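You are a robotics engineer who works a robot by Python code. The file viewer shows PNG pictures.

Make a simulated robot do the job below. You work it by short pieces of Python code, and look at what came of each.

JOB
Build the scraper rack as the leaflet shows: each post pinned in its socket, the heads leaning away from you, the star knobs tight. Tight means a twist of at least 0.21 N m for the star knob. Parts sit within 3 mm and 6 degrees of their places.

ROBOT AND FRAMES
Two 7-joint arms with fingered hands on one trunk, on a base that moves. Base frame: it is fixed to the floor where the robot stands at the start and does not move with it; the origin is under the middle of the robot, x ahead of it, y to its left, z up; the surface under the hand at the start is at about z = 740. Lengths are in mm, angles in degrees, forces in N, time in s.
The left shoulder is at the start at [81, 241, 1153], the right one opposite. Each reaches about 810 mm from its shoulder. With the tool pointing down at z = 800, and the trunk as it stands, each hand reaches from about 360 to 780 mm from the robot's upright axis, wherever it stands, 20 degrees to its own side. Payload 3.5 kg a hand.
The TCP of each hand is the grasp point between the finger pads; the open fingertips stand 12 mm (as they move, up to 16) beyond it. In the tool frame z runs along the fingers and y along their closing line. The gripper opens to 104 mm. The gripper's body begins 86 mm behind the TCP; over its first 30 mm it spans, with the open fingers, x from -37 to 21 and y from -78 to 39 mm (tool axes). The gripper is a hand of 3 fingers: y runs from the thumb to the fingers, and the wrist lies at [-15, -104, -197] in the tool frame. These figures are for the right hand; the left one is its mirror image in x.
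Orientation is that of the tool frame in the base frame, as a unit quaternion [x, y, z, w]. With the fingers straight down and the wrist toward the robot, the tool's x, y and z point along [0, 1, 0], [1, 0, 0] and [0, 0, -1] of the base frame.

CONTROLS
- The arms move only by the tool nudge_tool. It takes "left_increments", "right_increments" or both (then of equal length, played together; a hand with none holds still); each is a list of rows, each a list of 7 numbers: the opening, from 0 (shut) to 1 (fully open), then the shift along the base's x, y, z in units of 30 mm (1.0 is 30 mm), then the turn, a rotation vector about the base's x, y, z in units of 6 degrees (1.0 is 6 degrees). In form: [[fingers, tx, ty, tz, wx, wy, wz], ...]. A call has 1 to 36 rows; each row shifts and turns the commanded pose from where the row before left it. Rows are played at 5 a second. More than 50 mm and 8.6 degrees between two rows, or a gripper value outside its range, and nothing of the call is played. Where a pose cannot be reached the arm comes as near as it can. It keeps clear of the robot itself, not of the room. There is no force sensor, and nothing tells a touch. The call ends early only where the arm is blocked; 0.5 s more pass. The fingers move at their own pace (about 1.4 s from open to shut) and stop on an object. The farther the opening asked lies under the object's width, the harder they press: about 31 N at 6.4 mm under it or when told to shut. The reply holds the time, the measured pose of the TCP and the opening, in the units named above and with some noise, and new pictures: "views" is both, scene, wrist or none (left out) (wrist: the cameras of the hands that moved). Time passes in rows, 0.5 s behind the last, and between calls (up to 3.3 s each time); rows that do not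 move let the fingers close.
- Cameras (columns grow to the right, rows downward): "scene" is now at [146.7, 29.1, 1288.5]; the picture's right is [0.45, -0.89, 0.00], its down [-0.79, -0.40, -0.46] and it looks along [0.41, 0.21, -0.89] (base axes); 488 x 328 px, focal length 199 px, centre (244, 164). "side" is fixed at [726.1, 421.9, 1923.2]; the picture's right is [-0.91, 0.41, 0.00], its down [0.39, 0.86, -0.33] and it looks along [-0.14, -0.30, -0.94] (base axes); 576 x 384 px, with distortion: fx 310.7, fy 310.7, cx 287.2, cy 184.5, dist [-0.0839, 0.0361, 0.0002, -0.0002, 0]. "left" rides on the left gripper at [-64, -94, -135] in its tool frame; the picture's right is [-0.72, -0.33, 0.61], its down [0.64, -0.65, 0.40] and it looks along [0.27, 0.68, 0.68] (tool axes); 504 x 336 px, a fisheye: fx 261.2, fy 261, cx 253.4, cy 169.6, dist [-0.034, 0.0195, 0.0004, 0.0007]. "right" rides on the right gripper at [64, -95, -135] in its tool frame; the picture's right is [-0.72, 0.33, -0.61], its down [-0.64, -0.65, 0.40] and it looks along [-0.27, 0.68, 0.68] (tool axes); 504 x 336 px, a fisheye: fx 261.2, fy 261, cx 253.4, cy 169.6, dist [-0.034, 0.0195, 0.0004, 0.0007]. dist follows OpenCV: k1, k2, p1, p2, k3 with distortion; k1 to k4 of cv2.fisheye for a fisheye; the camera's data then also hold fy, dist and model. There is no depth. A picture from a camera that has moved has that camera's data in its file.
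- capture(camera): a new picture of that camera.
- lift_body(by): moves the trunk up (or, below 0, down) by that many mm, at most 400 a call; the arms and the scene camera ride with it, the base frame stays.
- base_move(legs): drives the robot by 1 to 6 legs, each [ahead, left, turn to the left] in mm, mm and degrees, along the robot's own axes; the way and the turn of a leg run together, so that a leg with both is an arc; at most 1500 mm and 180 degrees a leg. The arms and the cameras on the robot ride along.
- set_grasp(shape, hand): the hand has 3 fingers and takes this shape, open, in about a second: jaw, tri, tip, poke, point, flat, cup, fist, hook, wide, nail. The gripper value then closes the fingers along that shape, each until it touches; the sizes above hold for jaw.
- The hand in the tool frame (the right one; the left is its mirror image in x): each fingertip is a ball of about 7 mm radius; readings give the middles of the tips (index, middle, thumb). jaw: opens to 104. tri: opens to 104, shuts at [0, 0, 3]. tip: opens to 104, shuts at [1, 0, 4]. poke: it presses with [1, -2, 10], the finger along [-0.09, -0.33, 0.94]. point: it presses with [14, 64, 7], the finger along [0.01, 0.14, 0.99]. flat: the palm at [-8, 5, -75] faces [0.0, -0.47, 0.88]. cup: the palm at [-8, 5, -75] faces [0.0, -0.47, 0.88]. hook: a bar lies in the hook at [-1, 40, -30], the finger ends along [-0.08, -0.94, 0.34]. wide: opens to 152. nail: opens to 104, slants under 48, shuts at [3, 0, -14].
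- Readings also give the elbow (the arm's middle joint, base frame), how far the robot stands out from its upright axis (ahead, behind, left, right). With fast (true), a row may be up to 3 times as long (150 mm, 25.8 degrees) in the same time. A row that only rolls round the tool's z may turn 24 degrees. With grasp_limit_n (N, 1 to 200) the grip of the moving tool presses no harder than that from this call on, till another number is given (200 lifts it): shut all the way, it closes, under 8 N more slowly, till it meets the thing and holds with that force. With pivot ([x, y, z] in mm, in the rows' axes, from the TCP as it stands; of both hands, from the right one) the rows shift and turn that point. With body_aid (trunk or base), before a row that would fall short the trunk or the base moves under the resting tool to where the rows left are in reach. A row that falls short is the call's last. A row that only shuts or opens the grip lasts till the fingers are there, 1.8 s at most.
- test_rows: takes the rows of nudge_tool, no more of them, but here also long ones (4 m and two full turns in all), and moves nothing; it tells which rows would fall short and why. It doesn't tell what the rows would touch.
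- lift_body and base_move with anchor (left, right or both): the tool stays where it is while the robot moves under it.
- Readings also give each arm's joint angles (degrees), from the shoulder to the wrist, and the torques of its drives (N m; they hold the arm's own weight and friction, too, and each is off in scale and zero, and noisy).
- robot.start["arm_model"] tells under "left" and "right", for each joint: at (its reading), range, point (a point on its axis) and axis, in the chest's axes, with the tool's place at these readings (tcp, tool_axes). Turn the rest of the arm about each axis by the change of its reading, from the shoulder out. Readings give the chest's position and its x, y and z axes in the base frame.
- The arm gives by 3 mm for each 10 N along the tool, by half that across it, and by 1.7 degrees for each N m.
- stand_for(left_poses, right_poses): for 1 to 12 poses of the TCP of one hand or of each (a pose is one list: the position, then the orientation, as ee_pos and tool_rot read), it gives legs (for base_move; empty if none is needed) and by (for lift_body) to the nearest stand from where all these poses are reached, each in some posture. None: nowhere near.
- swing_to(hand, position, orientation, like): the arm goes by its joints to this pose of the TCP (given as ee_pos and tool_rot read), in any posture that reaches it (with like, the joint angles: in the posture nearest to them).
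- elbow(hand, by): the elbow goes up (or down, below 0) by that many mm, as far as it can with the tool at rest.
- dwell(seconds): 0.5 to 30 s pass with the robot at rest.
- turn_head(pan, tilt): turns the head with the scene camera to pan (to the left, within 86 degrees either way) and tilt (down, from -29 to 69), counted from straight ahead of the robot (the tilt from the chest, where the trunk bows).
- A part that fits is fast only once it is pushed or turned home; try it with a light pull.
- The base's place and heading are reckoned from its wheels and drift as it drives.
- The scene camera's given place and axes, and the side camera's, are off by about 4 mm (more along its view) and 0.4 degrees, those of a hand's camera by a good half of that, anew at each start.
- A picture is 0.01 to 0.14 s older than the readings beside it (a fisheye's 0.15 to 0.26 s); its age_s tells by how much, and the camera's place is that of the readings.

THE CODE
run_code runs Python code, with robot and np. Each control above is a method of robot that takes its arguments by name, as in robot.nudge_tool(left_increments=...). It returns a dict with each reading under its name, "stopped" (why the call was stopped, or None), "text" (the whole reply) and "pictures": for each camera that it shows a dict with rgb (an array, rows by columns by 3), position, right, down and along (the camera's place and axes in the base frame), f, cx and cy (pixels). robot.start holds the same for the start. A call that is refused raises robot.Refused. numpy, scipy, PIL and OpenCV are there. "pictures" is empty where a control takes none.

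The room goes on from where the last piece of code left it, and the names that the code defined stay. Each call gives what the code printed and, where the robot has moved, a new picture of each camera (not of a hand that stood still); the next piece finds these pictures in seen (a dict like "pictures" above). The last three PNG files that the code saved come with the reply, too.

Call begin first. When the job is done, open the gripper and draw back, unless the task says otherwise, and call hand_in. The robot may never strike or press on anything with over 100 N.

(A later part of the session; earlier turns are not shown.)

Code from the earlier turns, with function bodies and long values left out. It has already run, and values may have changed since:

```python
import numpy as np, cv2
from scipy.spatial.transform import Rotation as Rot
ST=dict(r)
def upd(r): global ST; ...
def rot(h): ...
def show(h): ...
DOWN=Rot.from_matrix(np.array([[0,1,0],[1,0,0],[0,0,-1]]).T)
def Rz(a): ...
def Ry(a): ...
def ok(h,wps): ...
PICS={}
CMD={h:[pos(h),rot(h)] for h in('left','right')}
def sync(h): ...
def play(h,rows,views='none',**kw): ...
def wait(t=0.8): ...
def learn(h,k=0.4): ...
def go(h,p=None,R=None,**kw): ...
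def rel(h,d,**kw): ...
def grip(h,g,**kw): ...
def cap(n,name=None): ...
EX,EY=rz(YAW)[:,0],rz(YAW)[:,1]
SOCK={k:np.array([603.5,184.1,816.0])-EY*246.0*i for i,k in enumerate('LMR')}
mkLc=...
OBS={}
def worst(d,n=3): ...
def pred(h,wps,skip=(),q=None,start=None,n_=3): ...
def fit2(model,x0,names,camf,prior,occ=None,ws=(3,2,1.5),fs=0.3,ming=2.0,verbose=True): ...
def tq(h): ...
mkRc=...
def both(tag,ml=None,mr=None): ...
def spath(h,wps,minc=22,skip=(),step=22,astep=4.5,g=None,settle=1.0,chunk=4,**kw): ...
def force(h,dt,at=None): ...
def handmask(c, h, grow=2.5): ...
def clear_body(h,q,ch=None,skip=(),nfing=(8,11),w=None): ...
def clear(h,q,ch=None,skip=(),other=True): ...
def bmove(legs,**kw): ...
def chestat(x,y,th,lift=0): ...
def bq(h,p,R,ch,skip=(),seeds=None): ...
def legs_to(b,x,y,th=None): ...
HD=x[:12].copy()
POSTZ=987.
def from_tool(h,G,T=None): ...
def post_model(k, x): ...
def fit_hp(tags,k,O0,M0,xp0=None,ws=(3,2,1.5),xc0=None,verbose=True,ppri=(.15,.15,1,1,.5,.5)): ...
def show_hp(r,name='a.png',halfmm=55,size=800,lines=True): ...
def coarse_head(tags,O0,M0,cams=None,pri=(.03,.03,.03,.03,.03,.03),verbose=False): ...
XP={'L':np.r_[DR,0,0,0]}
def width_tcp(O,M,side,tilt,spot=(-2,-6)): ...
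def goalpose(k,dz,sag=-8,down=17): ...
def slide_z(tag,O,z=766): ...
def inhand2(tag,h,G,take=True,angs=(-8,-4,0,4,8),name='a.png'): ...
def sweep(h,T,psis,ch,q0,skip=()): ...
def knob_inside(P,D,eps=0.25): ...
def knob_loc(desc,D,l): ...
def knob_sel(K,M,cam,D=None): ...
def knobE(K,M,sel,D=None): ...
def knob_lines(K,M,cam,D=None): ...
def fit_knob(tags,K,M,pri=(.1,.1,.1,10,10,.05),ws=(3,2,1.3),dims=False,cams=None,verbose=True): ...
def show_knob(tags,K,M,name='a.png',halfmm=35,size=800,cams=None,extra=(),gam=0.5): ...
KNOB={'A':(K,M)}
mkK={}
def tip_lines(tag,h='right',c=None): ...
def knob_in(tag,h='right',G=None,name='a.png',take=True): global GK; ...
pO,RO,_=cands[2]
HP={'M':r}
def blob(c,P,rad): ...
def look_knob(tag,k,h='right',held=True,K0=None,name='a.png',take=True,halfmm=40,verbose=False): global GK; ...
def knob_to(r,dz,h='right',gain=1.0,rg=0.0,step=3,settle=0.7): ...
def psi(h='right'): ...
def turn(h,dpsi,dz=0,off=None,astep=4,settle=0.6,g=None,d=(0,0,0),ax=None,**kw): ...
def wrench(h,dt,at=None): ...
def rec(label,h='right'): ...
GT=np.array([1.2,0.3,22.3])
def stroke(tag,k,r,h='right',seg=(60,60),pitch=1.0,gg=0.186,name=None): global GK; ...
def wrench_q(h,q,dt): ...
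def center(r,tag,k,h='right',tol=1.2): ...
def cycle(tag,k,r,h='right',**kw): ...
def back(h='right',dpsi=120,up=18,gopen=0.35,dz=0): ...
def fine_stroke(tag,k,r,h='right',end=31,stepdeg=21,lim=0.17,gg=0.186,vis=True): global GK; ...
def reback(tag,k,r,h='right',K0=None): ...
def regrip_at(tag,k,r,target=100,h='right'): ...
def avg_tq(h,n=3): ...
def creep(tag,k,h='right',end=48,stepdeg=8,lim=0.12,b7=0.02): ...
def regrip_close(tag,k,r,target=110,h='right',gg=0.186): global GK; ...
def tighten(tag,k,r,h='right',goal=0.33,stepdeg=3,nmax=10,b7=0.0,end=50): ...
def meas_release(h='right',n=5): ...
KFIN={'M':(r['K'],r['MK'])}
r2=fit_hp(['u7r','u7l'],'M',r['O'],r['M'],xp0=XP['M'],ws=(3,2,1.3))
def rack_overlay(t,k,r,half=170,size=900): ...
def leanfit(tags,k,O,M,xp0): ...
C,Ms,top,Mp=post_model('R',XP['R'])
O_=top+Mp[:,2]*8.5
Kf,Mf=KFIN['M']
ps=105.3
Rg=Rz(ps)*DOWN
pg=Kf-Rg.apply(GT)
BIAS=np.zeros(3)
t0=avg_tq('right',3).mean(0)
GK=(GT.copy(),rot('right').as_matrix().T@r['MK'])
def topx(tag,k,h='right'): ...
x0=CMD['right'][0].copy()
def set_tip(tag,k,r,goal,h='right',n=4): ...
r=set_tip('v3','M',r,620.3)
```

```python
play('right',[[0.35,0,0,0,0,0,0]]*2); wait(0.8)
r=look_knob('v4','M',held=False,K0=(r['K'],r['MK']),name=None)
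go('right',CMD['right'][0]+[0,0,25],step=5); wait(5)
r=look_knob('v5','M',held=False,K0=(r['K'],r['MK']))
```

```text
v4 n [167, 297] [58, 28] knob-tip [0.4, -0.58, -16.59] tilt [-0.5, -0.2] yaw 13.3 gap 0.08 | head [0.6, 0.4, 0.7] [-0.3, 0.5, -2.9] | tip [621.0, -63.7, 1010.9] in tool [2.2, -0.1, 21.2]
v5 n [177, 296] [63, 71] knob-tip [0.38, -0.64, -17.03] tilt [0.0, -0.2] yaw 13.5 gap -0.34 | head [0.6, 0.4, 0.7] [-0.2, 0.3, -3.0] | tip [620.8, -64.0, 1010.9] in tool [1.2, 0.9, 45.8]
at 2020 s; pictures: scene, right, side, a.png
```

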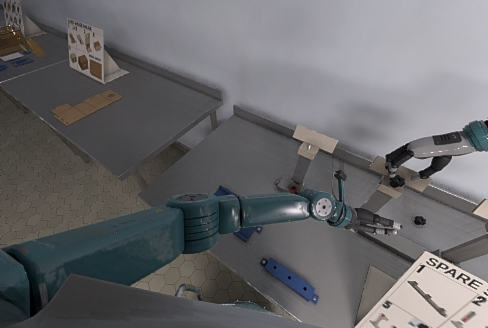

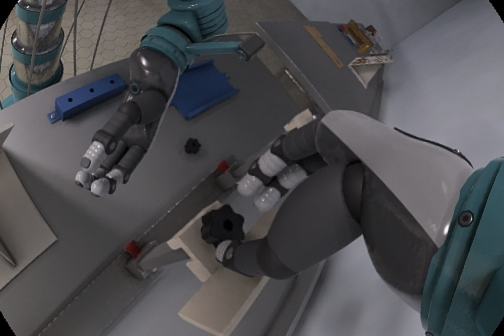

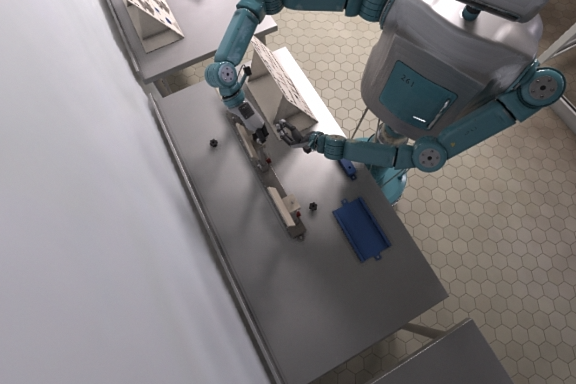

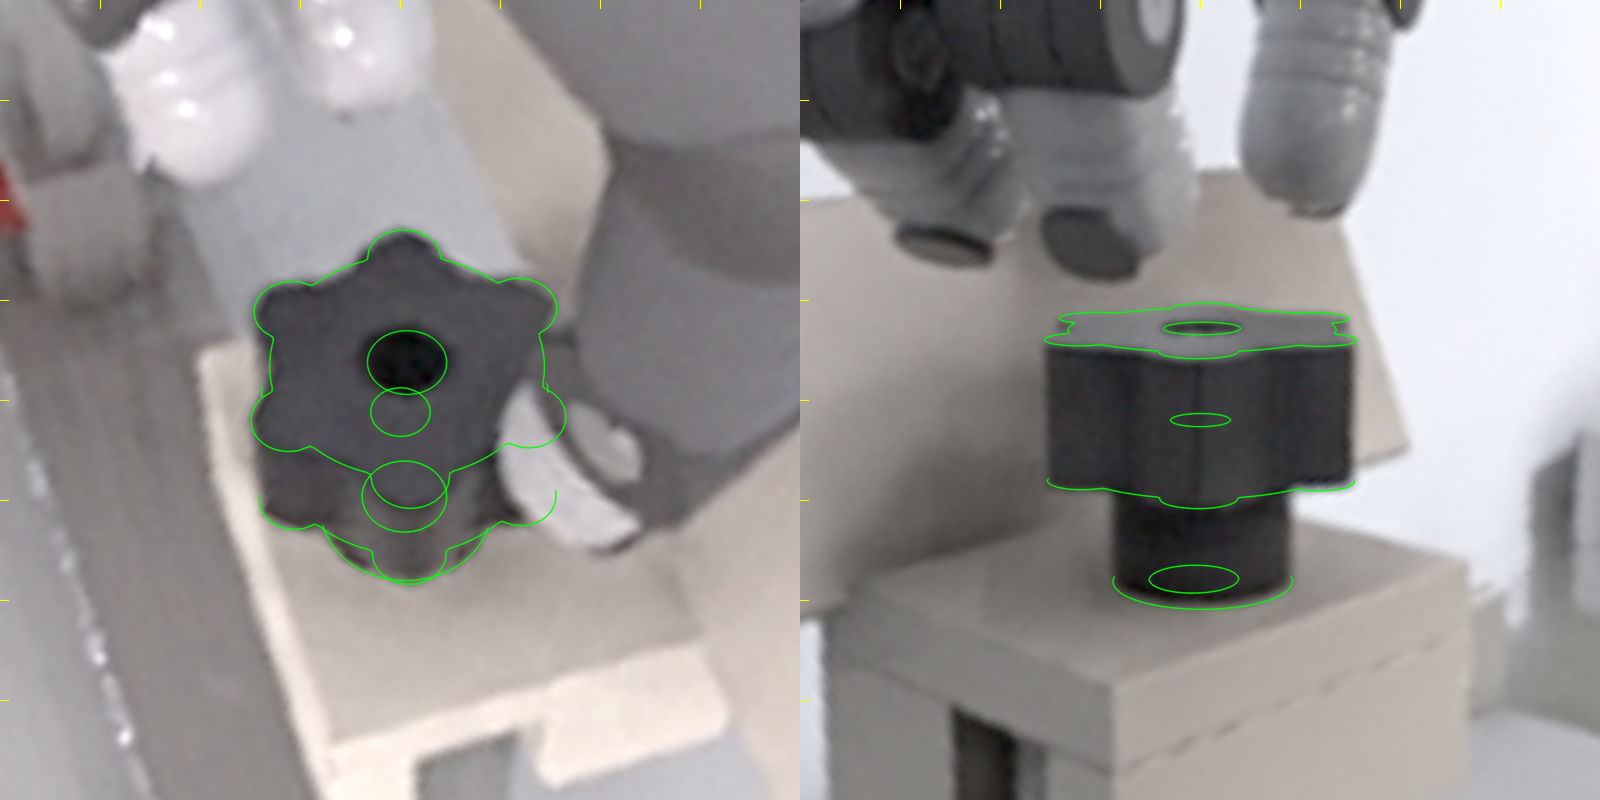

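```python
KFIN['M']=(r['K'],r['MK'])
go('right',CMD['right'][0]+[-10,0,45],step=12)
spath('right',[(np.array([540,-90,1130.]),Rz(40)*DOWN)],minc=25,step=22,astep=6)
spath('left',[(pO+[-30,60,10],RO),(pO+[-110,200,90],RO)],minc=35,step=22,chunk=3)
b=ST['robot x, y, heading']
for x,y,th in [b,(28,140,27),(22,260,27)]:
    ch=chestat(x,y,th,130); print(x,y,th,[worst(clear(h,ST[h+'_joint angles'],ch,other=False),2) for h in('left','right')])
KA_,MA_=KNOB['A']; print(KA_,Rot.from_matrix(MA_).as_rotvec(degrees=True))
for ps in (-35,25,85): print(ps,bq('right',KA_+[0,0,23],Rz(ps)*DOWN,ch,skip=('kA',),seeds=[ST['right_joint angles']]))
```

```text
right clear {'headM': 49, 'postM': 71, 'arm': 99} q [115.9, 86.6, -105.5, 131.5, 74.1, -63.0, 36.4]
left clear {'leaf': 84, 'headL': 85, 'headM': 90} q [63.5, 32.9, -87.5, 109.8, -94.2, 24.9, -43.5]
33.5 16.8 27.3 [{'headL': 167, 'postL': 179}, {'headM': 82, 'postM': 106}]
28 140 27 [{'headL': 165, 'postL': 178}, {'headM': 91, 'headL': 102}]
22 260 27 [{'headL': 187, 'postL': 223}, {'headL': 81, 'postL': 105}]
[511.3 170.2 740. ] [  0.   -0.  115.3]
-35 (44, [63, 38, -115, 94, 30, -80, 147], {'pinL': 19, 'rail': 20})
25 (29, [63, 54, -121, 100, -4, -44, 112], {'pinL': 4, 'rail': 12})
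85 (38, [79, 49, -142, 81, 39, 14, 32], {'pinL': 33, 'headL': 36})
at 2033 s; pictures: scene, right, left, side
```

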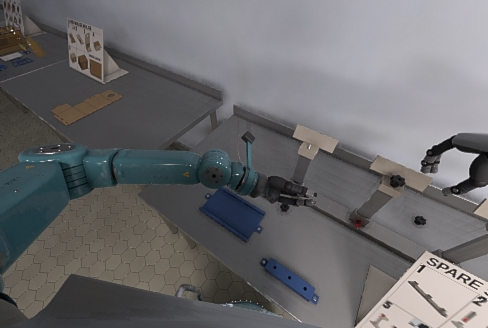

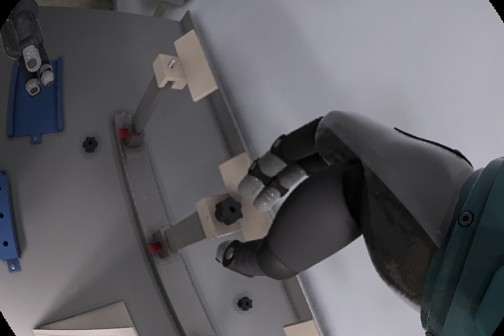

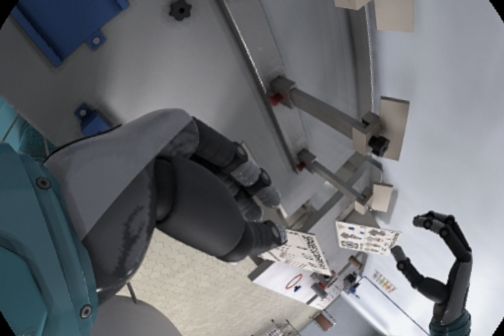

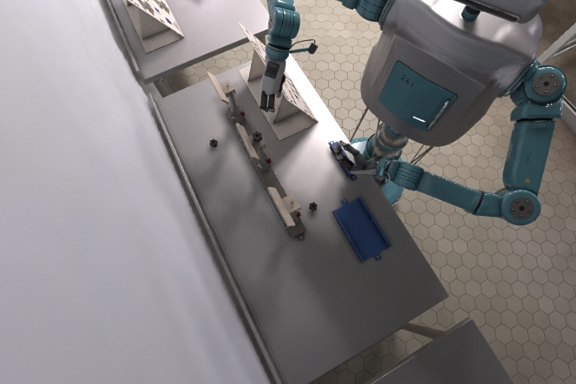

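```python
bmove(legs_to(b,21,260,27)); show('right')
upd(robot.elbow(hand='right',by=-120)); wait(0.6); sync('right'); show('right')
for ps in (-35,85):
    RA=Rz(ps)*DOWN; pA=KA_+[0,0,23]
    wps=[(np.array([480,170,1100.]),RA),(np.array([485,170,950.]),RA),(pA+[-3,0,55],RA),(pA,RA)]
    print(ps,pred('right',wps,skip=('kA',),n_=5),ok('right',wps))
```

```text
base [19.8, 256.7, 26.7] []
right pos [ 528.1  147.7 1129.6] w 36.7 x [-0.64, 0.768, -0.001] y [0.768, 0.64, 0.003] z [0.003, 0.001, -1.0] 
   q [116.2, 86.6, -105.2, 131.5, 74.6, -63.5, 36.3] tq [7.7, -2.23, 7.66, -0.38, -0.22, 0.38, -0.02] elb [342.8, -181.5, 1301.6] t 2036.3
right pos [ 528.1  147.6 1129.6] w 36.7 x [-0.64, 0.768, -0.003] y [0.768, 0.64, 0.004] z [0.004, 0.0, -1.0] 
   q [25.3, 63.9, -0.4, 131.5, 66.3, -90.2, 26.7] tq [8.95, 5.73, 6.51, 0.91, -0.18, 0.47, 0.01] elb [356.4, -144.7, 1180.2] t 2039.6
-35 ({'table': 5, 'pinL': 19, 'rail': 20, 'sockL': 29, 'arm': 35}, 2, [68, 35, -123, 93, 34, -77, 151]) True
85 ({'table': 5, 'headL': 31, 'pinL': 33, 'rail': 38, 'headM': 47}, 0, [9, 37, -18, 80, 72, -56, -65]) True
at 2040 s; pictures: scene, right, left, side
```

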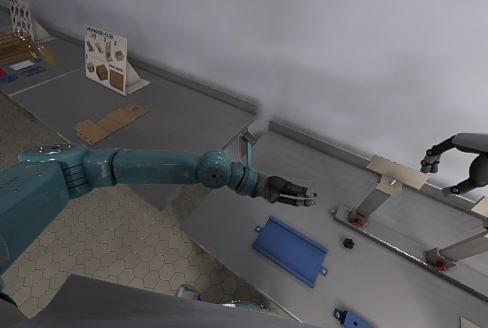

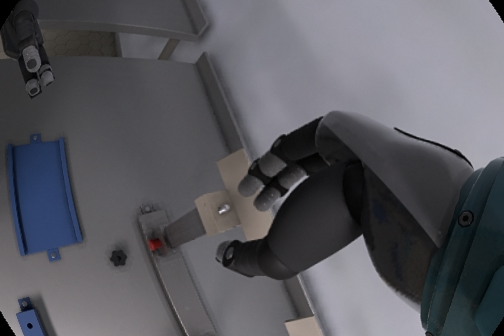

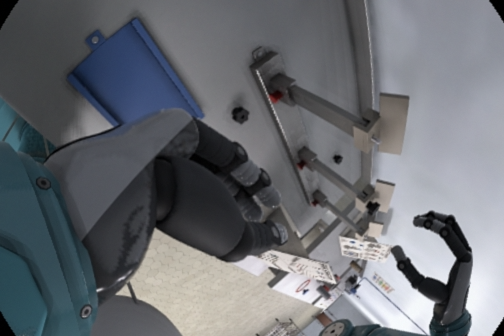

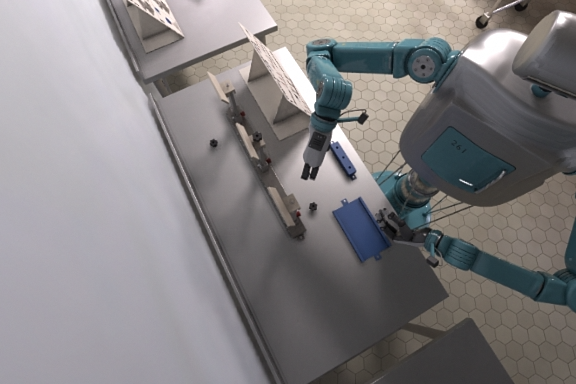

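```python
upd(robot.elbow(hand='right',by=70)); wait(0.6); sync('right'); show('right')
RA=Rz(85)*DOWN
wps=[(np.array([480,170,1100.]),RA),(np.array([480,170,900.]),RA),(pA+[-8,0,55],RA)]
print(pred('right',wps+[(pA,RA)],skip=('kA',),n_=5))
spath('right',wps,minc=25,skip=('kA',),g=0.45,step=22,chunk=3)
c=cap('right','ka1'); c['mask']=mkRc
K,M=fit_knob(['ka1'],*KNOB['A'],pri=(.05,.05,5,10,10,.05),ws=(7,5,3,2,1.3)); print(K,Rot.from_matrix(M).as_rotvec(degrees=True))
show_knob(['ka1'],K,M)
```

```text
right pos [ 528.1  147.6 1129.6] w 36.7 x [-0.64, 0.768, -0.003] y [0.768, 0.64, 0.004] z [0.004, 0.0, -1.0] 
   q [31.6, 79.2, -15.4, 131.5, 71.3, -74.4, 32.6] tq [7.68, 5.17, 7.7, 0.31, -0.22, 0.4, -0.01] elb [347.5, -175.5, 1247.9] t 2041.5
({'table': 5, 'pinL': 33, 'headL': 36, 'rail': 38, 'headM': 47}, 0, [15, 46, -35, 79, 82, -45, -62])
right clear {'headL': 37, 'pinL': 48, 'headM': 55} q [12.8, 53.1, -32.8, 93.2, 79.3, -46.9, -50.0]
{'ka1': (52, 0.33)}
knob [-0.85, -0.43, -0.0, -0.0, -0.0, -0.08] sd [0.16, 0.17, 0.12, 0.06, 0.06, 0.92]
[510.4 169.7 740. ] [  0.   -0.  115.2]
at 2052 s; pictures: scene, right, side, a.png
```

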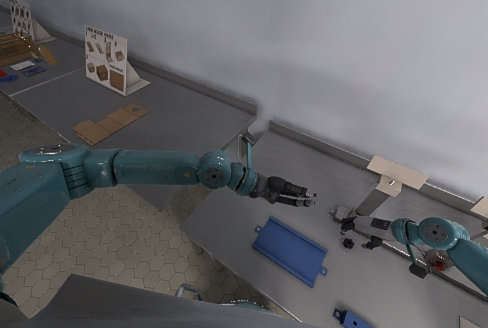

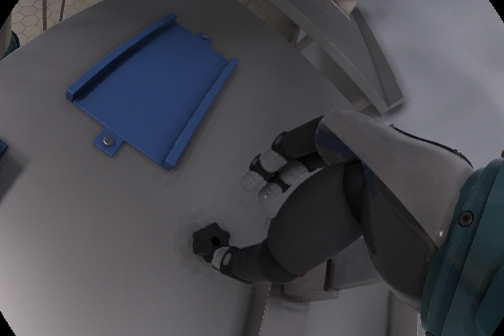

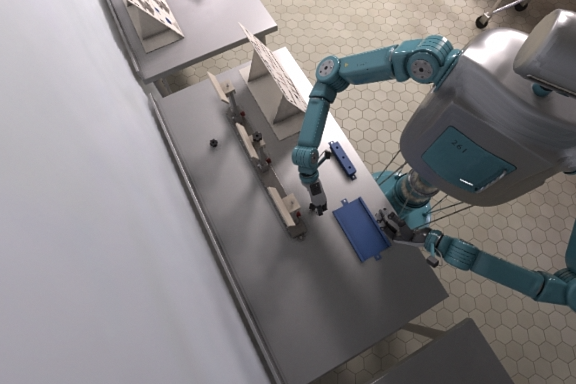

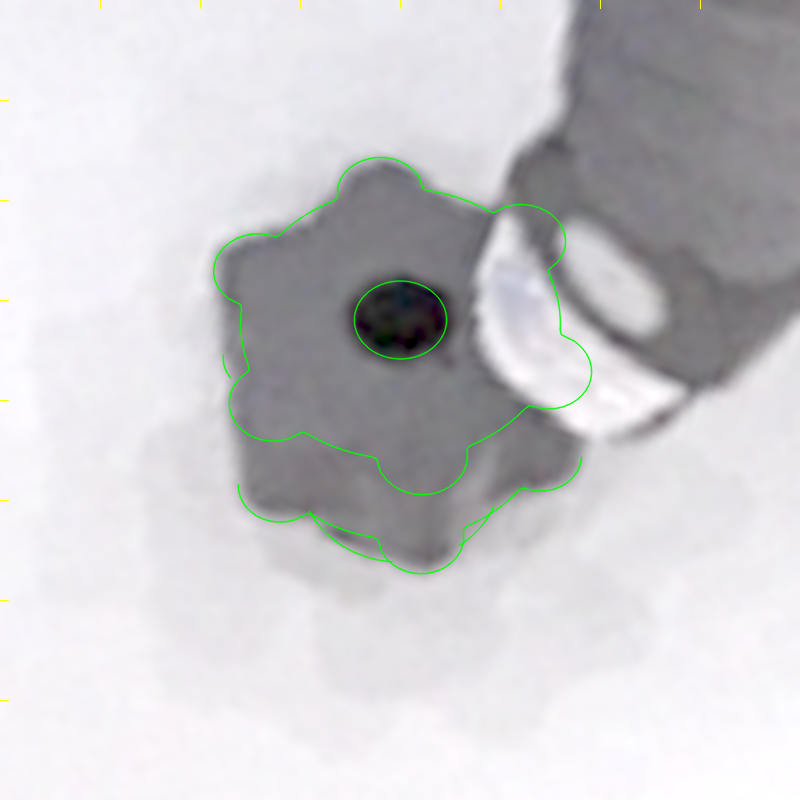

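```python
def pick_knob(tag,K,M,R,h='right'):
    global GK
    p=K-R.apply(GT)
    go(h,p+[0,0,20],R,step=10,g=0.42)
    c=cap(h,tag+'a'); c['mask']=mkRc; K2,M2=fit_knob([tag+'a'],K,M,pri=(.1,.1,5,10,10,.05),ws=(2.5,1.8,1.3),verbose=False); print(len(fit2.obs[tag+'a']),K2)
    assert np.linalg.norm(K2-K)<4
    p=(K+K2)/2-R.apply(GT); t0=tq(h); go(h,p,R,step=5); F=force(h,tq(h)-t0); print(F,worst(clear_body(h,ST[h+'_joint angles'],skip=('kA','kB','kC'))))
    assert np.linalg.norm(F)<3
    GK=(GT.copy(),rot(h).as_matrix().T@M2); knob_in(tag+'b',h,name=None)
    e=GK[0]-GT
    if np.linalg.norm(e[:2])>1.5: rel(h,R.apply([e[0],e[1],0])*0.7,step=2)
    grip(h,0.265,grasp_limit_n=200); grip(h,0.186); GK=(GT.copy(),GK[1]); knob_in(tag+'c',h,name=None)
    rel(h,[0,0,20],step=6,free=False); return knob_in(tag+'d',h)
K,M=pick_knob('ka2',K,M,Rz(85.2)*DOWN); print(K)
```

```text
46 [511.  169.7 740. ]
[ 0.  -0.1  0. ] {'table7': 26, 'pinL6': 34, 'headL0': 36}
ka2b 58 in tool [ 0.6  0.3 21.6] axis in tool [ 0.3 -1. ] yaw 0.5 tips [[8.9, 29.5, 3.6], [-9.1, 28.7, 4.1], [0.4, -29.8, 2.6]]
right width 24.6 tips [[9.1, 21.6, 3.6], [-9.0, 20.2, 4.1], [0.1, -22.5, 3.0]]
right width 22.4 tips [[8.3, 19.5, 3.8], [-8.5, 17.6, 4.0], [0.1, -20.0, 2.1]]
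ka2c 57 in tool [ 1.9  0.7 21.5] axis in tool [ 0.9 -0. ] yaw 1.4 tips [[8.3, 19.5, 3.8], [-8.5, 17.6, 4.0], [0.1, -20.0, 2.1]]
ka2d 59 in tool [ 1.5  1.3 22.5] axis in tool [ 1.7 -0. ] yaw 1.3 tips [[8.6, 19.5, 4.2], [-9.0, 18.3, 3.0], [0.4, -19.8, 2.8]]
[510.5 170.8 758. ]
at 2062 s; pictures: scene, right, side, a.png
```

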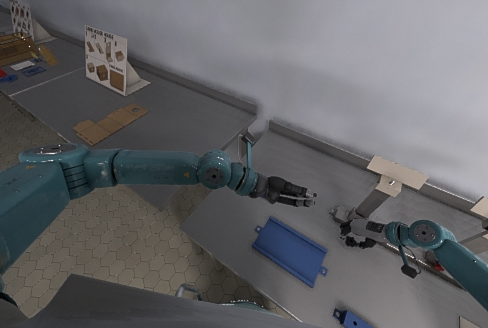

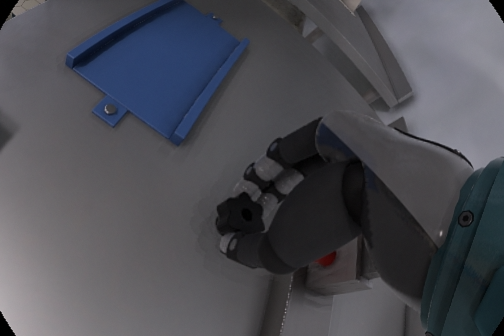

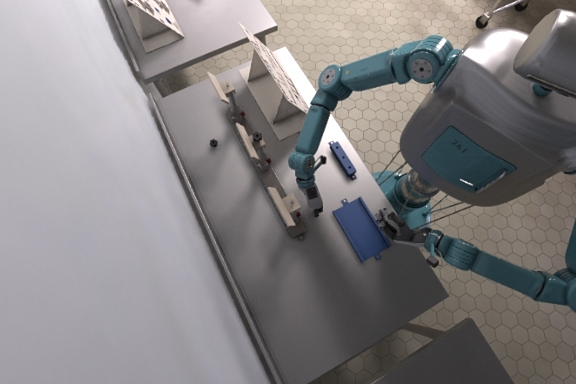

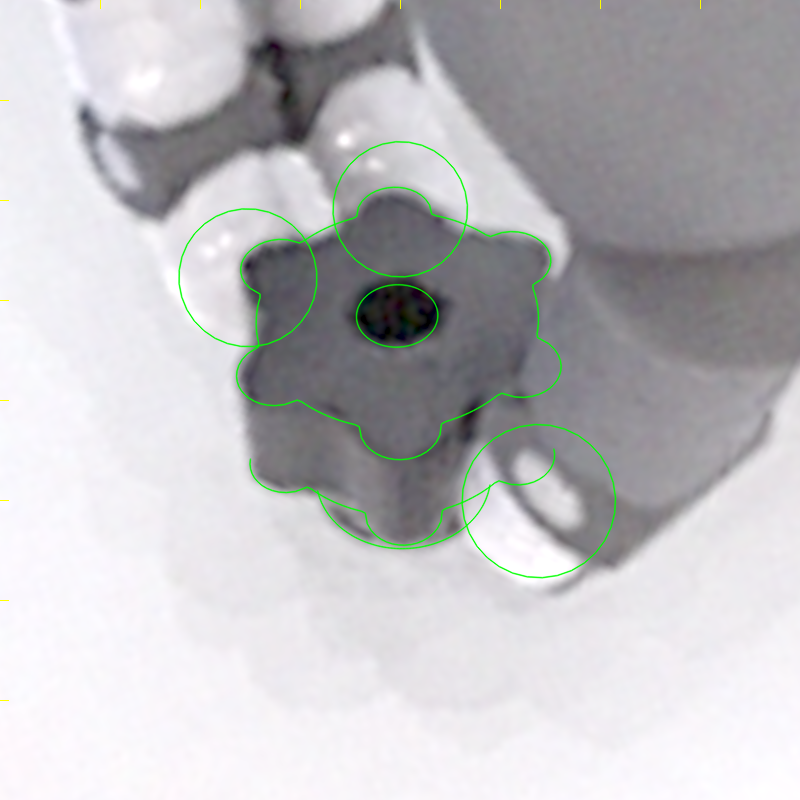

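```python
OBS.pop('kA',None); SL=np.array([*SOCK['L'][:2],POSTZ+25]); Rn=CMD['right'][1]
wps=[(np.array([485,170,830.]),Rn),(np.array([485,170,1090.]),Rn),(np.array([545,175,1100.]),Rz(120)*DOWN),(SL+[2,-2,65],Rz(150)*DOWN)]
print(pred('right',wps)); spath('right',wps,minc=15,step=22,astep=6,chunk=4)
pOM=pO.copy(); pOL=pOM+np.r_[SOCK['L'][:2]-SOCK['M'][:2],0]+[0,2,3]
print(pred('left',[(pOL+[-30,60,10],RO),(pOL,RO)]))
spath('left',[(pOL+[-30,60,10],RO),(pOL,RO)],minc=35,step=20,chunk=3)
def first_look(tag,k,xp):
    both(tag); PICS[tag+'r']['mask']=mkRc|mkK['right']|blob(PICS[tag+'r'],from_tool('right',GK)[0]+[0,0,15],20); PICS[tag+'l']['mask']=mkLc|(handmask(PICS[tag+'l'],'right')>0)
    xp=np.array(xp,float); C,Ms,top,Mp=post_model(k,xp); O0=top+Mp[:,2]*(HD[4]+1); O,M=coarse_head([tag+'l',tag+'r'],O0,Mp@Ry(4).as_matrix()); print('coarse',O-O0)
    xp[:2]+=(O-O0)[:2]
    r=fit_hp([tag+'r',tag+'l'],k,O,M,xp0=xp,ws=(4,3,2,1.3),ppri=(.2,.2,2,1,.3,.3)); show_hp(r,'a.png',halfmm=75); HP[k]=r; XP[k]=r['xp'].copy(); return r
r=first_look('l1','L',[1,-3,-1,0,1.5,0])
```

```text
({'headL': 24, 'postL': 46, 'pinL': 69}, 0, [78, 41, -60, 54, 105, -112, -106])
right clear {'headL': 25, 'postL': 47, 'headM': 69} q [78.3, 41.7, -59.5, 54.5, 104.8, -112.1, -104.9]
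({'headL': 72, 'postL': 81, 'arm': 97}, 0, [54, -13, -87, 56, -86, 22, -65])
left clear {'headL': 70, 'postL': 80, 'arm': 96} q [53.1, -13.2, -85.9, 55.5, -87.2, 22.5, -64.9]
coarse [ 2.4 -1.8 -1.9]
{'l1r': (136, 0.45), 'l1l': (382, 0.41)}
ceiling hole - post top [0.42, 0.14, 0.28] rot [-0.1  3.6 -0.6] | post [ 2.9 -4.4 -0.9 -0.   1.8 -0.6] cams [0.1, 0.0, -0.7, -0.1, -0.1, 0.0, -0.1, -0.0, 0.0, 0.0, 0.0, -0.0]
at 2078 s; pictures: scene, right, left, side, a.png
```

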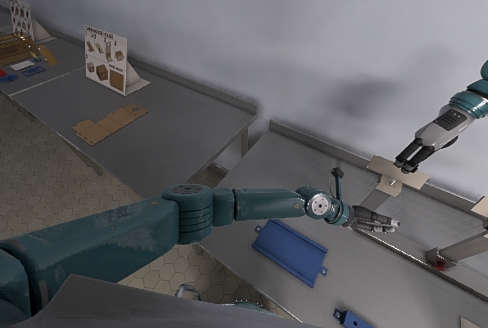

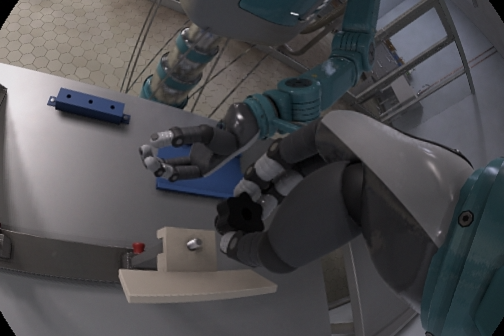

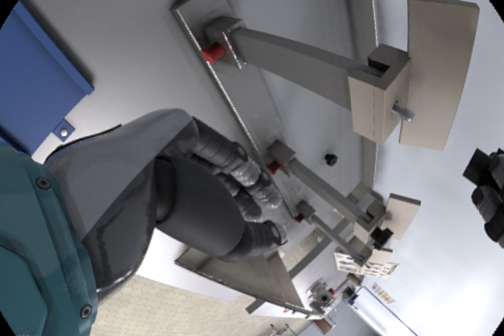

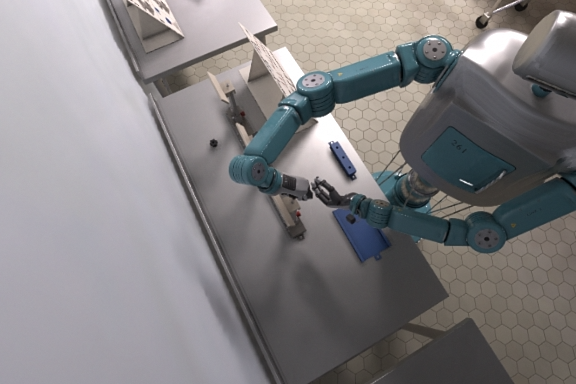

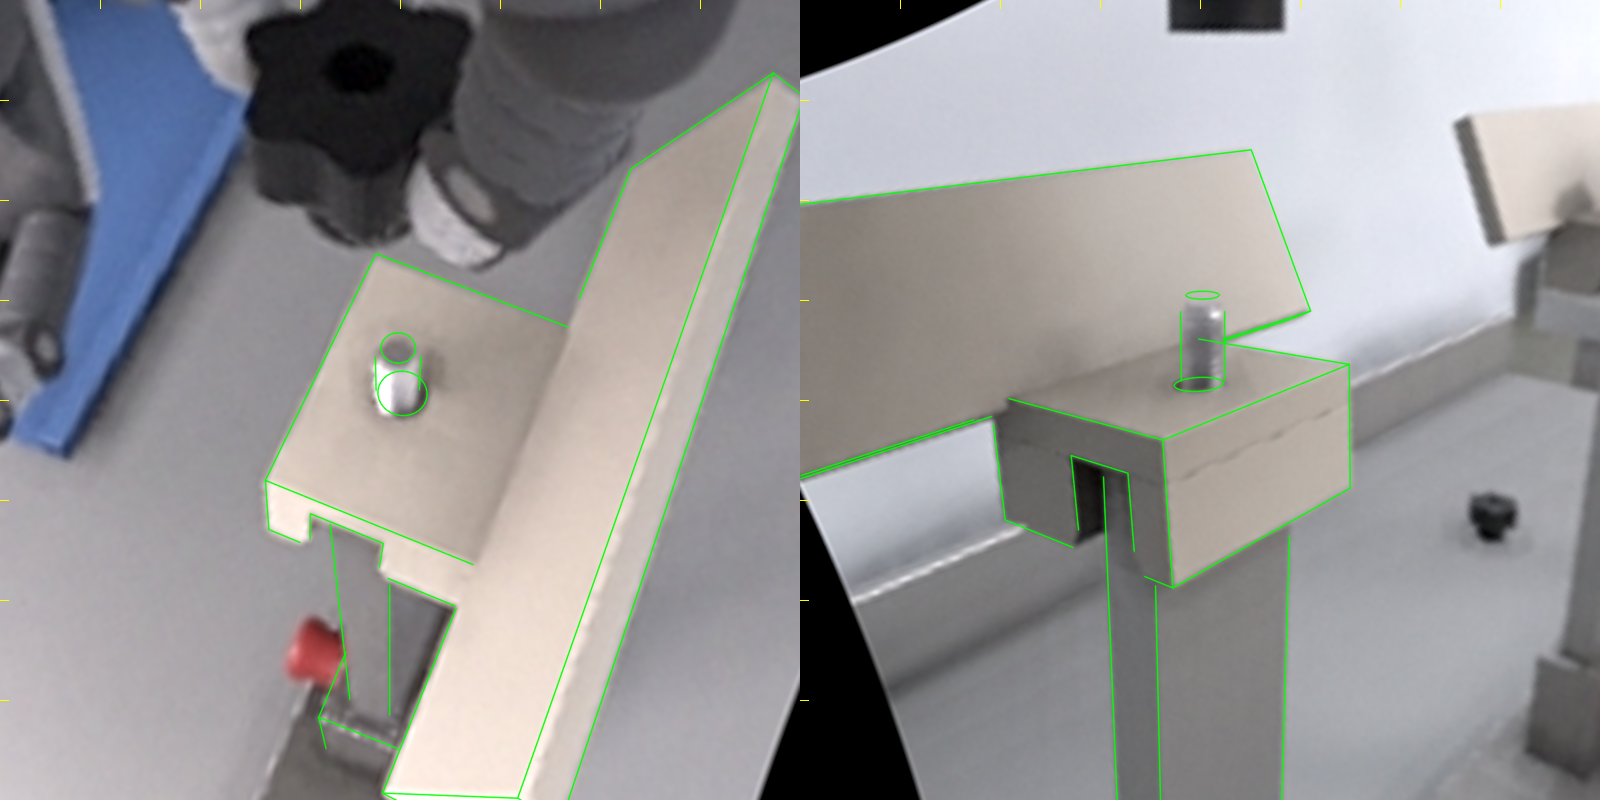

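```python
upd(robot.elbow(hand='right',by=50)); wait(0.6); sync('right'); show('right')
def over_stud(tag,k,r):
    tip=r['top']+r['Mp'][:,2]*25; K,M=from_tool('right',GK); rel('right',tip+[0,0,10]-K,step=6)
    r=look_knob(tag+'a',k,name=None); assert np.hypot(*r['dk'][:2])<4 and 6<r['dk'][2]<15
    knob_to(r,3,gain=0.9,rg=0.5); r=look_knob(tag+'b',k,name=None)
    for i in range(3):
        if np.hypot(*r['dk'][:2])>0.7:
            knob_to(r,2.5,gain=0.7); r=look_knob(tag+'c%d'%i,k,name=None)
    return look_knob(tag,k)
r=over_stud('l2','L',r)
```

```text
right pos [ 605.5  180.8 1077.2] w 22.4 x [-0.504, -0.864, 0.002] y [-0.864, 0.504, 0.001] z [-0.002, -0.001, -1.0] 
   q [94.3, 44.3, -95.3, 54.4, 127.4, -100.4, -110.9] tq [16.27, 0.22, 6.47, -0.2, 0.42, -0.38, 0.02] elb [464.0, -1.1, 1293.8] t 2079.9
l2a n [148, 353] [56, 21] knob-tip [-0.32, -0.81, 9.98] tilt [-0.8, 0.3] yaw 58.5 gap 26.91 | head [0.3, 0.3, 0.3] [-0.2, 4.1, -0.7] | tip [608.4, 179.2, 1011.3] in tool [2.6, 0.6, 22.4]
l2b n [141, 347] [57, 27] knob-tip [-0.45, -0.91, 4.11] tilt [-0.4, 0.1] yaw 58.3 gap 20.99 | head [0.2, 0.3, 0.4] [-0.2, 4.1, -0.8] | tip [608.3, 179.0, 1011.3] in tool [1.4, -0.3, 22.4]
  path err [ 0.3 -0.5  3. ] [-0.2 -0.4  0.1]
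l2c0 n [134, 351] [57, 28] knob-tip [0.46, -0.71, 3.23] tilt [-0.4, 2.1] yaw 0.9 gap 20.09 | head [0.3, 0.2, 0.4] [-0.1, 4.1, -0.7] | tip [608.5, 179.3, 1011.2] in tool [3.0, 0.6, 23.5]
l2c1 n [142, 340] [58, 28] knob-tip [-0.31, -0.48, 1.54] tilt [0.4, 1.8] yaw 58.1 gap 18.45 | head [0.3, 0.2, 0.3] [-0.2, 4.1, -0.8] | tip [608.2, 179.2, 1011.3] in tool [2.9, -0.3, 22.5]
l2 n [139, 344] [57, 28] knob-tip [-0.26, -0.58, 1.59] tilt [0.4, 1.7] yaw 58.1 gap 18.46 | head [0.3, 0.1, 0.4] [-0.1, 4.1, -0.8] | tip [608.2, 179.2, 1011.3] in tool [2.9, -0.4, 22.4]
at 2086 s; pictures: scene, right, side, a.png
```

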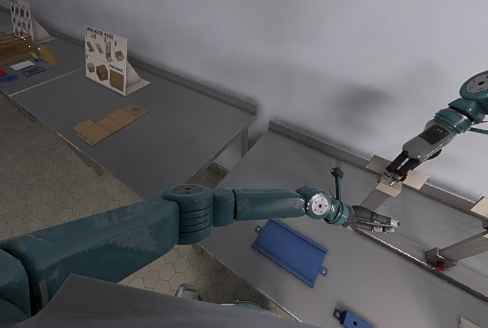

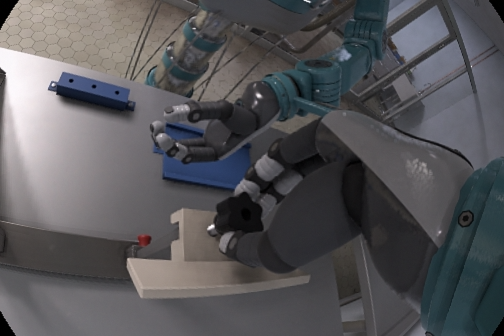

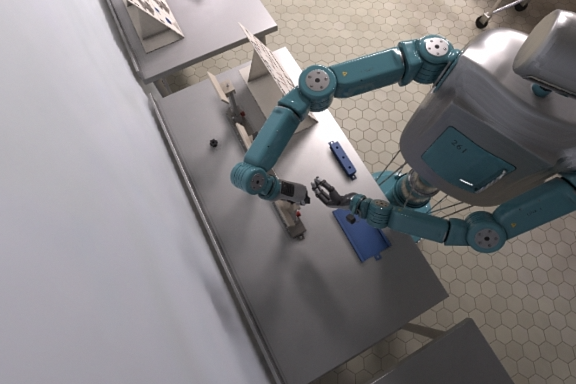

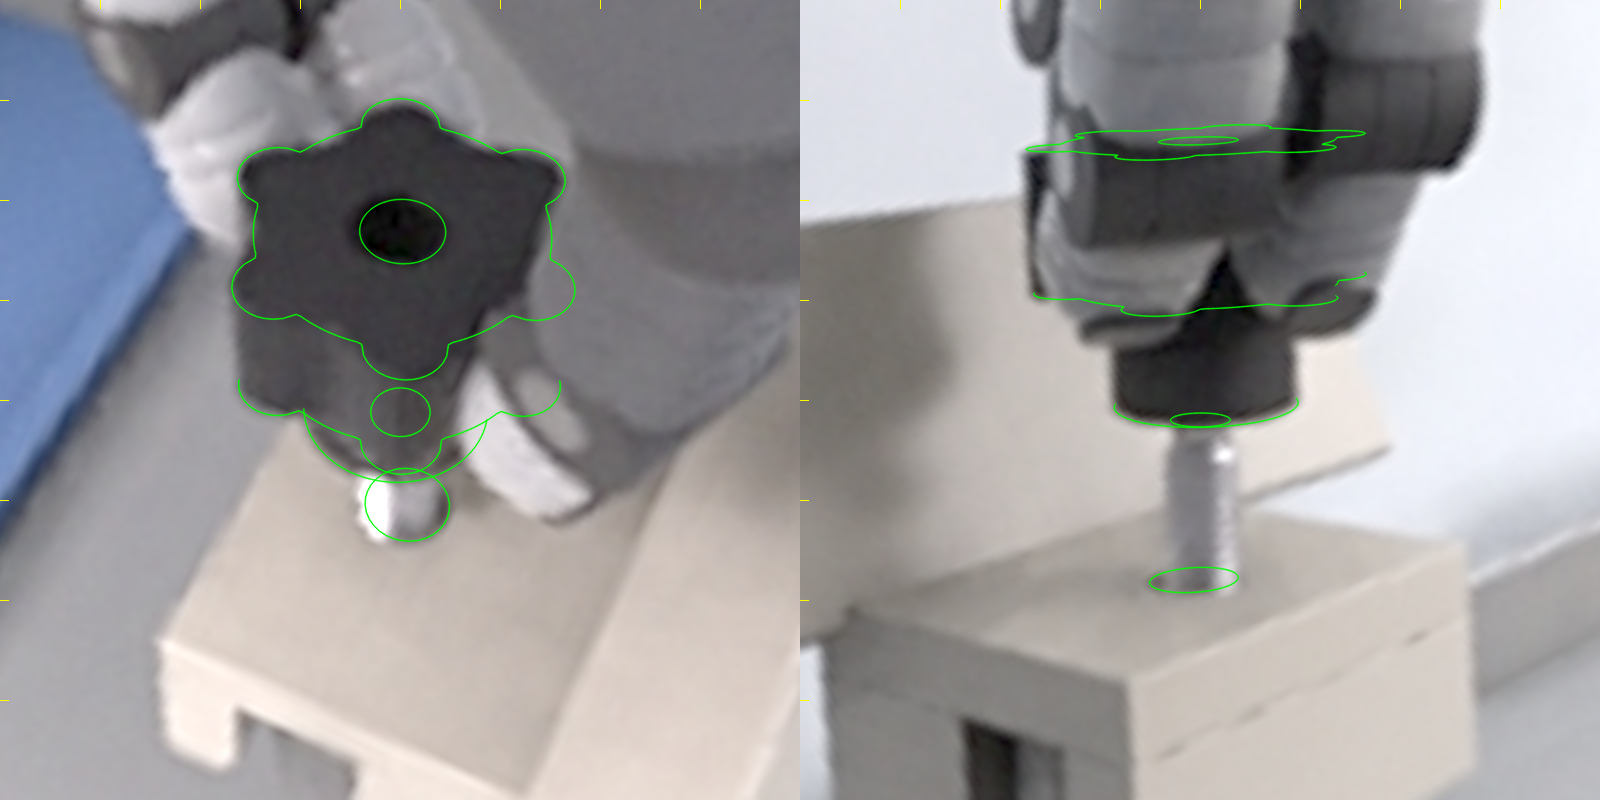

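```python
def feed_knob(tag,k,r):
    learn('right'); t0=avg_tq('right',2).mean(0); z0=CMD['right'][0][2]; gp=r['gap']
    for i in range(16):
        st=2.0 if r['gap']>8 else 1.1
        d=-r['Mp'][:,:2]@r['dk'][:2]*(0.5 if np.hypot(*r['dk'][:2])>0.5 else 0)
        rel('right',d+[0,0,-st],step=1.2,free=False,check=False,settle=0.6); F=force('right',tq('right')-t0)
        r=look_knob('%s%d'%(tag,i),k,name=None); print('   >> cmd',round(CMD['right'][0][2]-z0,1),'F',F)
        if F[2]>2.0 or np.linalg.norm(F)>4: break
    return look_knob(tag,k)
r=feed_knob('l3','L',r)
```

```text
l30 n [133, 339] [59, 18] knob-tip [-0.17, -0.46, -0.31] tilt [0.2, 1.3] yaw 0.0 gap 16.49 | head [0.2, 0.3, 0.5] [-0.1, 4.2, -0.7] | tip [608.6, 179.4, 1011.2] in tool [4.8, -0.5, 21.8]
   >> cmd -2.0 F [-0.1  0.  -0.1]
l31 n [133, 345] [59, 21] knob-tip [0.31, 0.07, -2.92] tilt [0.3, 0.7] yaw 58.8 gap 13.88 | head [0.1, 0.4, 0.5] [-0.2, 4.2, -0.7] | tip [608.6, 179.4, 1011.2] in tool [4.0, 0.1, 23.4]
   >> cmd -4.0 F [-0.2  0.1 -0.3]
l32 n [136, 325] [51, 19] knob-tip [0.92, 0.09, -5.13] tilt [-0.3, 1.2] yaw 59.3 gap 12.02 | head [0.5, 0.1, 0.2] [-0.2, 4.2, -0.7] | tip [608.5, 179.2, 1011.3] in tool [2.6, 0.3, 22.0]
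   >> cmd -6.0 F [-0.3 -0.1 -0.1]
l33 n [138, 321] [56, 17] knob-tip [-0.01, 0.46, -6.29] tilt [-0.2, 0.4] yaw 58.5 gap 10.59 | head [0.4, 0.2, 0.4] [-0.5, 4.1, -0.7] | tip [609.1, 179.8, 1011.2] in tool [4.1, -0.1, 21.8]
   >> cmd -8.0 F [-0.2 -0.  -0.4]
l34 n [142, 319] [54, 19] knob-tip [-0.32, 0.73, -8.54] tilt [-0.4, 0.3] yaw 58.5 gap 8.13 | head [0.3, 0.3, 0.6] [-0.6, 4.1, -0.7] | tip [609.2, 179.3, 1011.3] in tool [3.0, 0.9, 22.8]
   >> cmd -10.0 F [-0.2  0.1 -0.6]
l35 n [135, 316] [56, 19] knob-tip [0.0, -0.31, -11.09] tilt [-0.5, 0.0] yaw 58.7 gap 5.55 | head [0.3, 0.4, 0.7] [-0.4, 4.2, -0.7] | tip [608.6, 179.5, 1011.2] in tool [3.8, -0.3, 22.3]
   >> cmd -12.0 F [-0.2  0.5 -0.7]
l36 n [141, 311] [59, 19] knob-tip [-0.13, 0.05, -12.44] tilt [0.5, -0.5] yaw 59.0 gap 4.28 | head [0.4, 0.2, 0.6] [-0.7, 4.0, -0.7] | tip [608.4, 179.1, 1011.2] in tool [3.1, 0.8, 22.2]
   >> cmd -13.1 F [-0.3  0.5  0.1]
l37 n [140, 306] [58, 18] knob-tip [-0.11, 0.14, -12.28] tilt [0.1, -0.6] yaw 58.6 gap 4.30 | head [0.3, 0.3, 0.7] [-0.7, 4.0, -0.8] | tip [608.8, 179.2, 1011.2] in tool [2.6, 0.9, 21.9]
   >> cmd -14.2 F [-0.6 -0.2  2.3]
l3 n [145, 308] [60, 17] knob-tip [-0.1, 0.03, -12.27] tilt [-0.0, -0.4] yaw 58.6 gap 4.32 | head [0.3, 0.3, 0.7] [-0.7, 4.0, -0.8] | tip [608.8, 179.3, 1011.2] in tool [2.7, 0.9, 21.9]
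at 2097 s; pictures: scene, right, side, a.png
```

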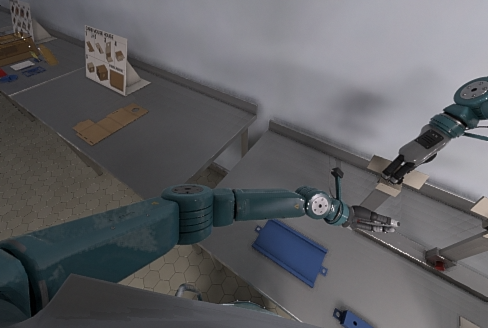

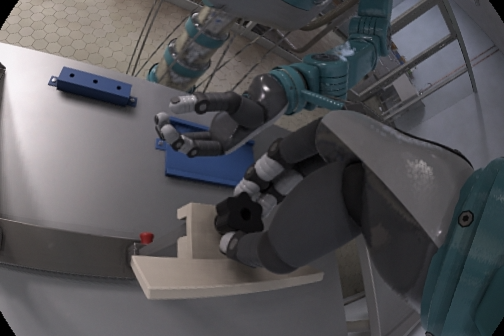

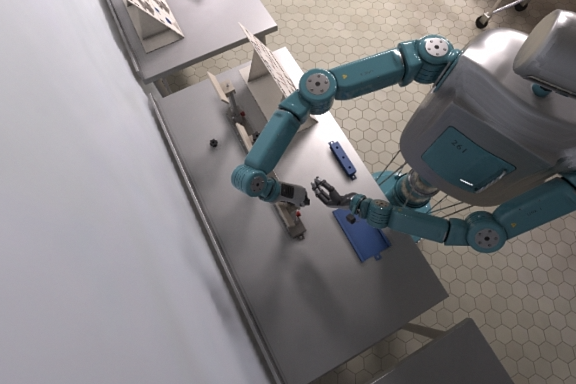

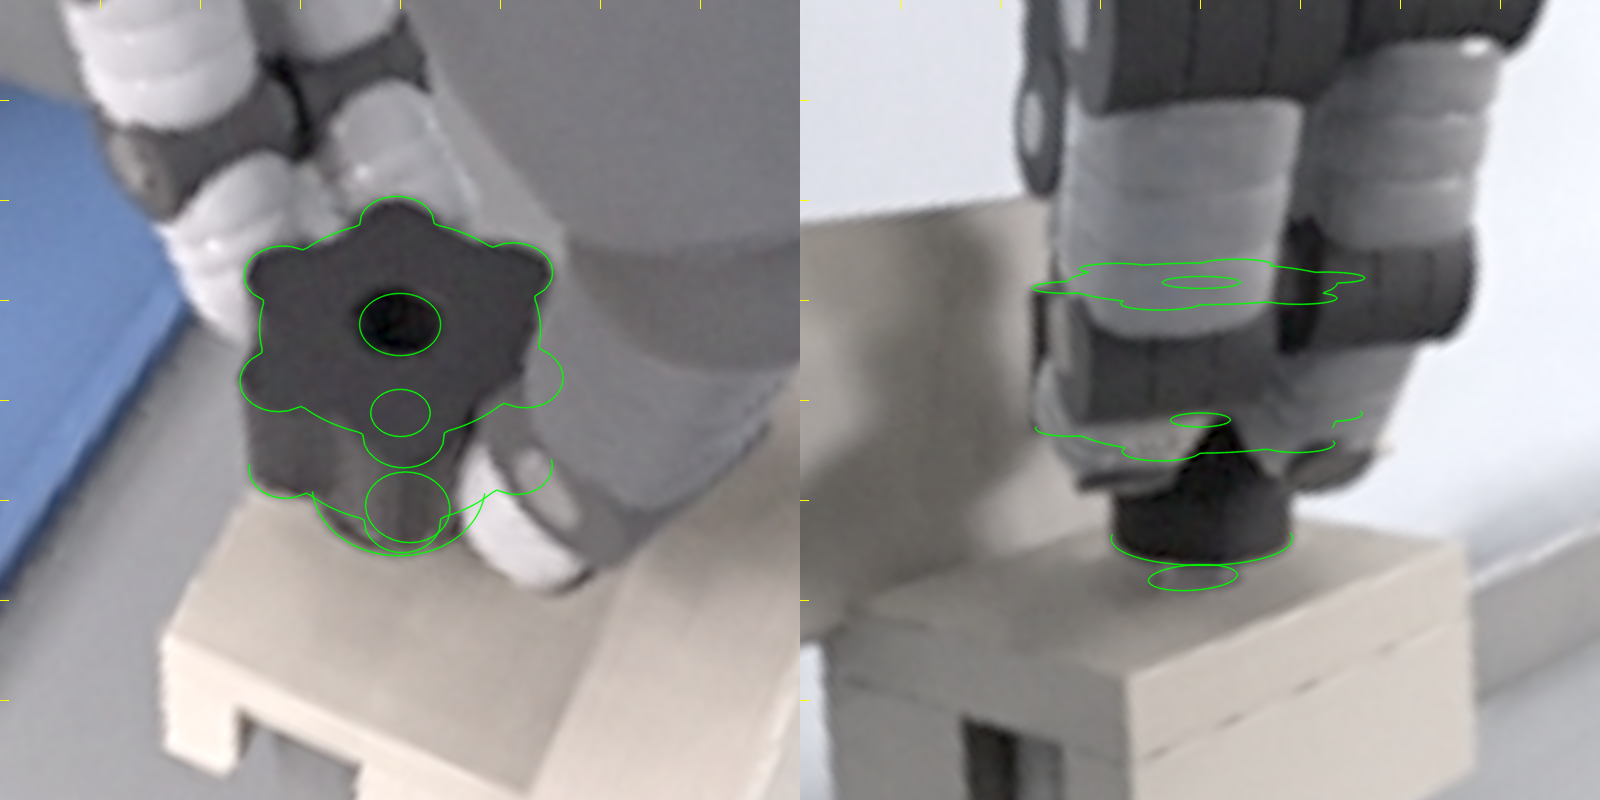

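```python
import io,contextlib
def quiet(f,*a,**k):
    s=io.StringIO()
    try:
        with contextlib.redirect_stdout(s): out=f(*a,**k)
    except Exception: print(s.getvalue()); raise
    quiet.log=s.getvalue(); return out
def brief(tag,r): print(tag,'t %.0f psi %.0f gap %.2f yaw %.1f tipx %.1f'%(ST['time_s'],psi(),r['gap'],r['yaw']%60,r['tip'][0]),'head',np.round(r['d'],1).tolist(),np.round(r['rv'],1).tolist(),'J7 %.2f'%tq('right')[6],'q3,q6',ST['right_joint angles'][2],ST['right_joint angles'][5])
def run_stroke(tag,k,r,xmid,end=30,start=150,first=False):
    global GK,BIAS
    h='right'; K0=r['K'].copy(); y0=r['yaw']
    if not first:
        BIAS=EX*np.clip(xmid-r['tip'][0],-1.2,1.2); r=center(r,tag,k,h); play(h,[[0.186,0,0,0,0,0,0]]); wait(0.5)
    a=psi(h)-end; J=[]
    for s in (a/2,a/2): turn(h,-s,dz=-1.25*s/360,astep=6,settle=0.5); J.append(tq(h)[6])
    r=look_knob(tag+'e',k,h,held=False,K0=(K0-[0,0,a/360*1.25],Rz(-a).as_matrix()@r['MK']),name=None)
    st=(r['yaw']+30-(start-30))%60+(start-30)
    if st>start+6: st-=60
    back(h,dpsi=st-psi(h)); r=look_knob(tag+'b',k,h,held=False,K0=(K0-[0,0,a/360*1.25],r['MK']),name=None); r['J']=J
    HP[k]=dict(HP[k],O=HP[k]['O']*.5+r['O']*.5,M=r['M']); XP[k][4:]=XP[k][4:]*.5+r['xp'][4:]*.5
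    return r
XMID=SOCK['L'][0]+XP['L'][0]+0.8; print(XMID); NS=0
rel('right',[0,0,0.5],step=1,free=False,check=False)
for i in range(5):
    r=quiet(run_stroke,'l4%d'%i,'L',r,XMID,first=(i==0)); NS+=1; brief('l4%d'%i,r); print('    J7',np.round(r['J'],2).tolist())
    if max(r['J'])>0.17 or r['gap']<2.5: break
r=look_knob('l4','L',held=False,K0=(r['K'],r['MK']))
```

```text
607.2309264368557
l40 t 2113 psi 149 gap 3.92 yaw 0.5 tipx 610.5 head [0.6, 0.1, 0.8] [-0.3, 4.3, -0.9] J7 -0.02 q3,q6 -95.4 -97.0
    J7 [0.01, 0.13]
l41 t 2131 psi 151 gap 3.40 yaw 2.9 tipx 611.0 head [0.6, 0.1, 0.7] [-0.7, 4.0, -0.7] J7 0.00 q3,q6 -97.4 -96.7
    J7 [0.02, -0.03]
l42 t 2149 psi 152 gap 2.91 yaw 1.1 tipx 611.0 head [0.7, 0.0, 0.7] [-0.8, 4.1, -0.8] J7 0.00 q3,q6 -97.7 -97.8
    J7 [-0.06, 0.04]
l43 t 2167 psi 150 gap 2.45 yaw 0.7 tipx 610.7 head [0.5, 0.3, 1.4] [-0.5, 4.4, -0.7] J7 0.00 q3,q6 -104.7 -95.4
    J7 [-0.04, -0.01]
l4 n [148, 293] [60, 32] knob-tip [0.31, -0.08, -13.45] tilt [-0.1, -0.2] yaw 0.8 gap 2.44 | head [0.5, 0.3, 1.4] [-0.5, 4.4, -0.7] | tip [610.8, 179.9, 1011.1] in tool [-0.6, -1.0, 22.6]
at 2167 s; pictures: scene, right, side, a.png
```

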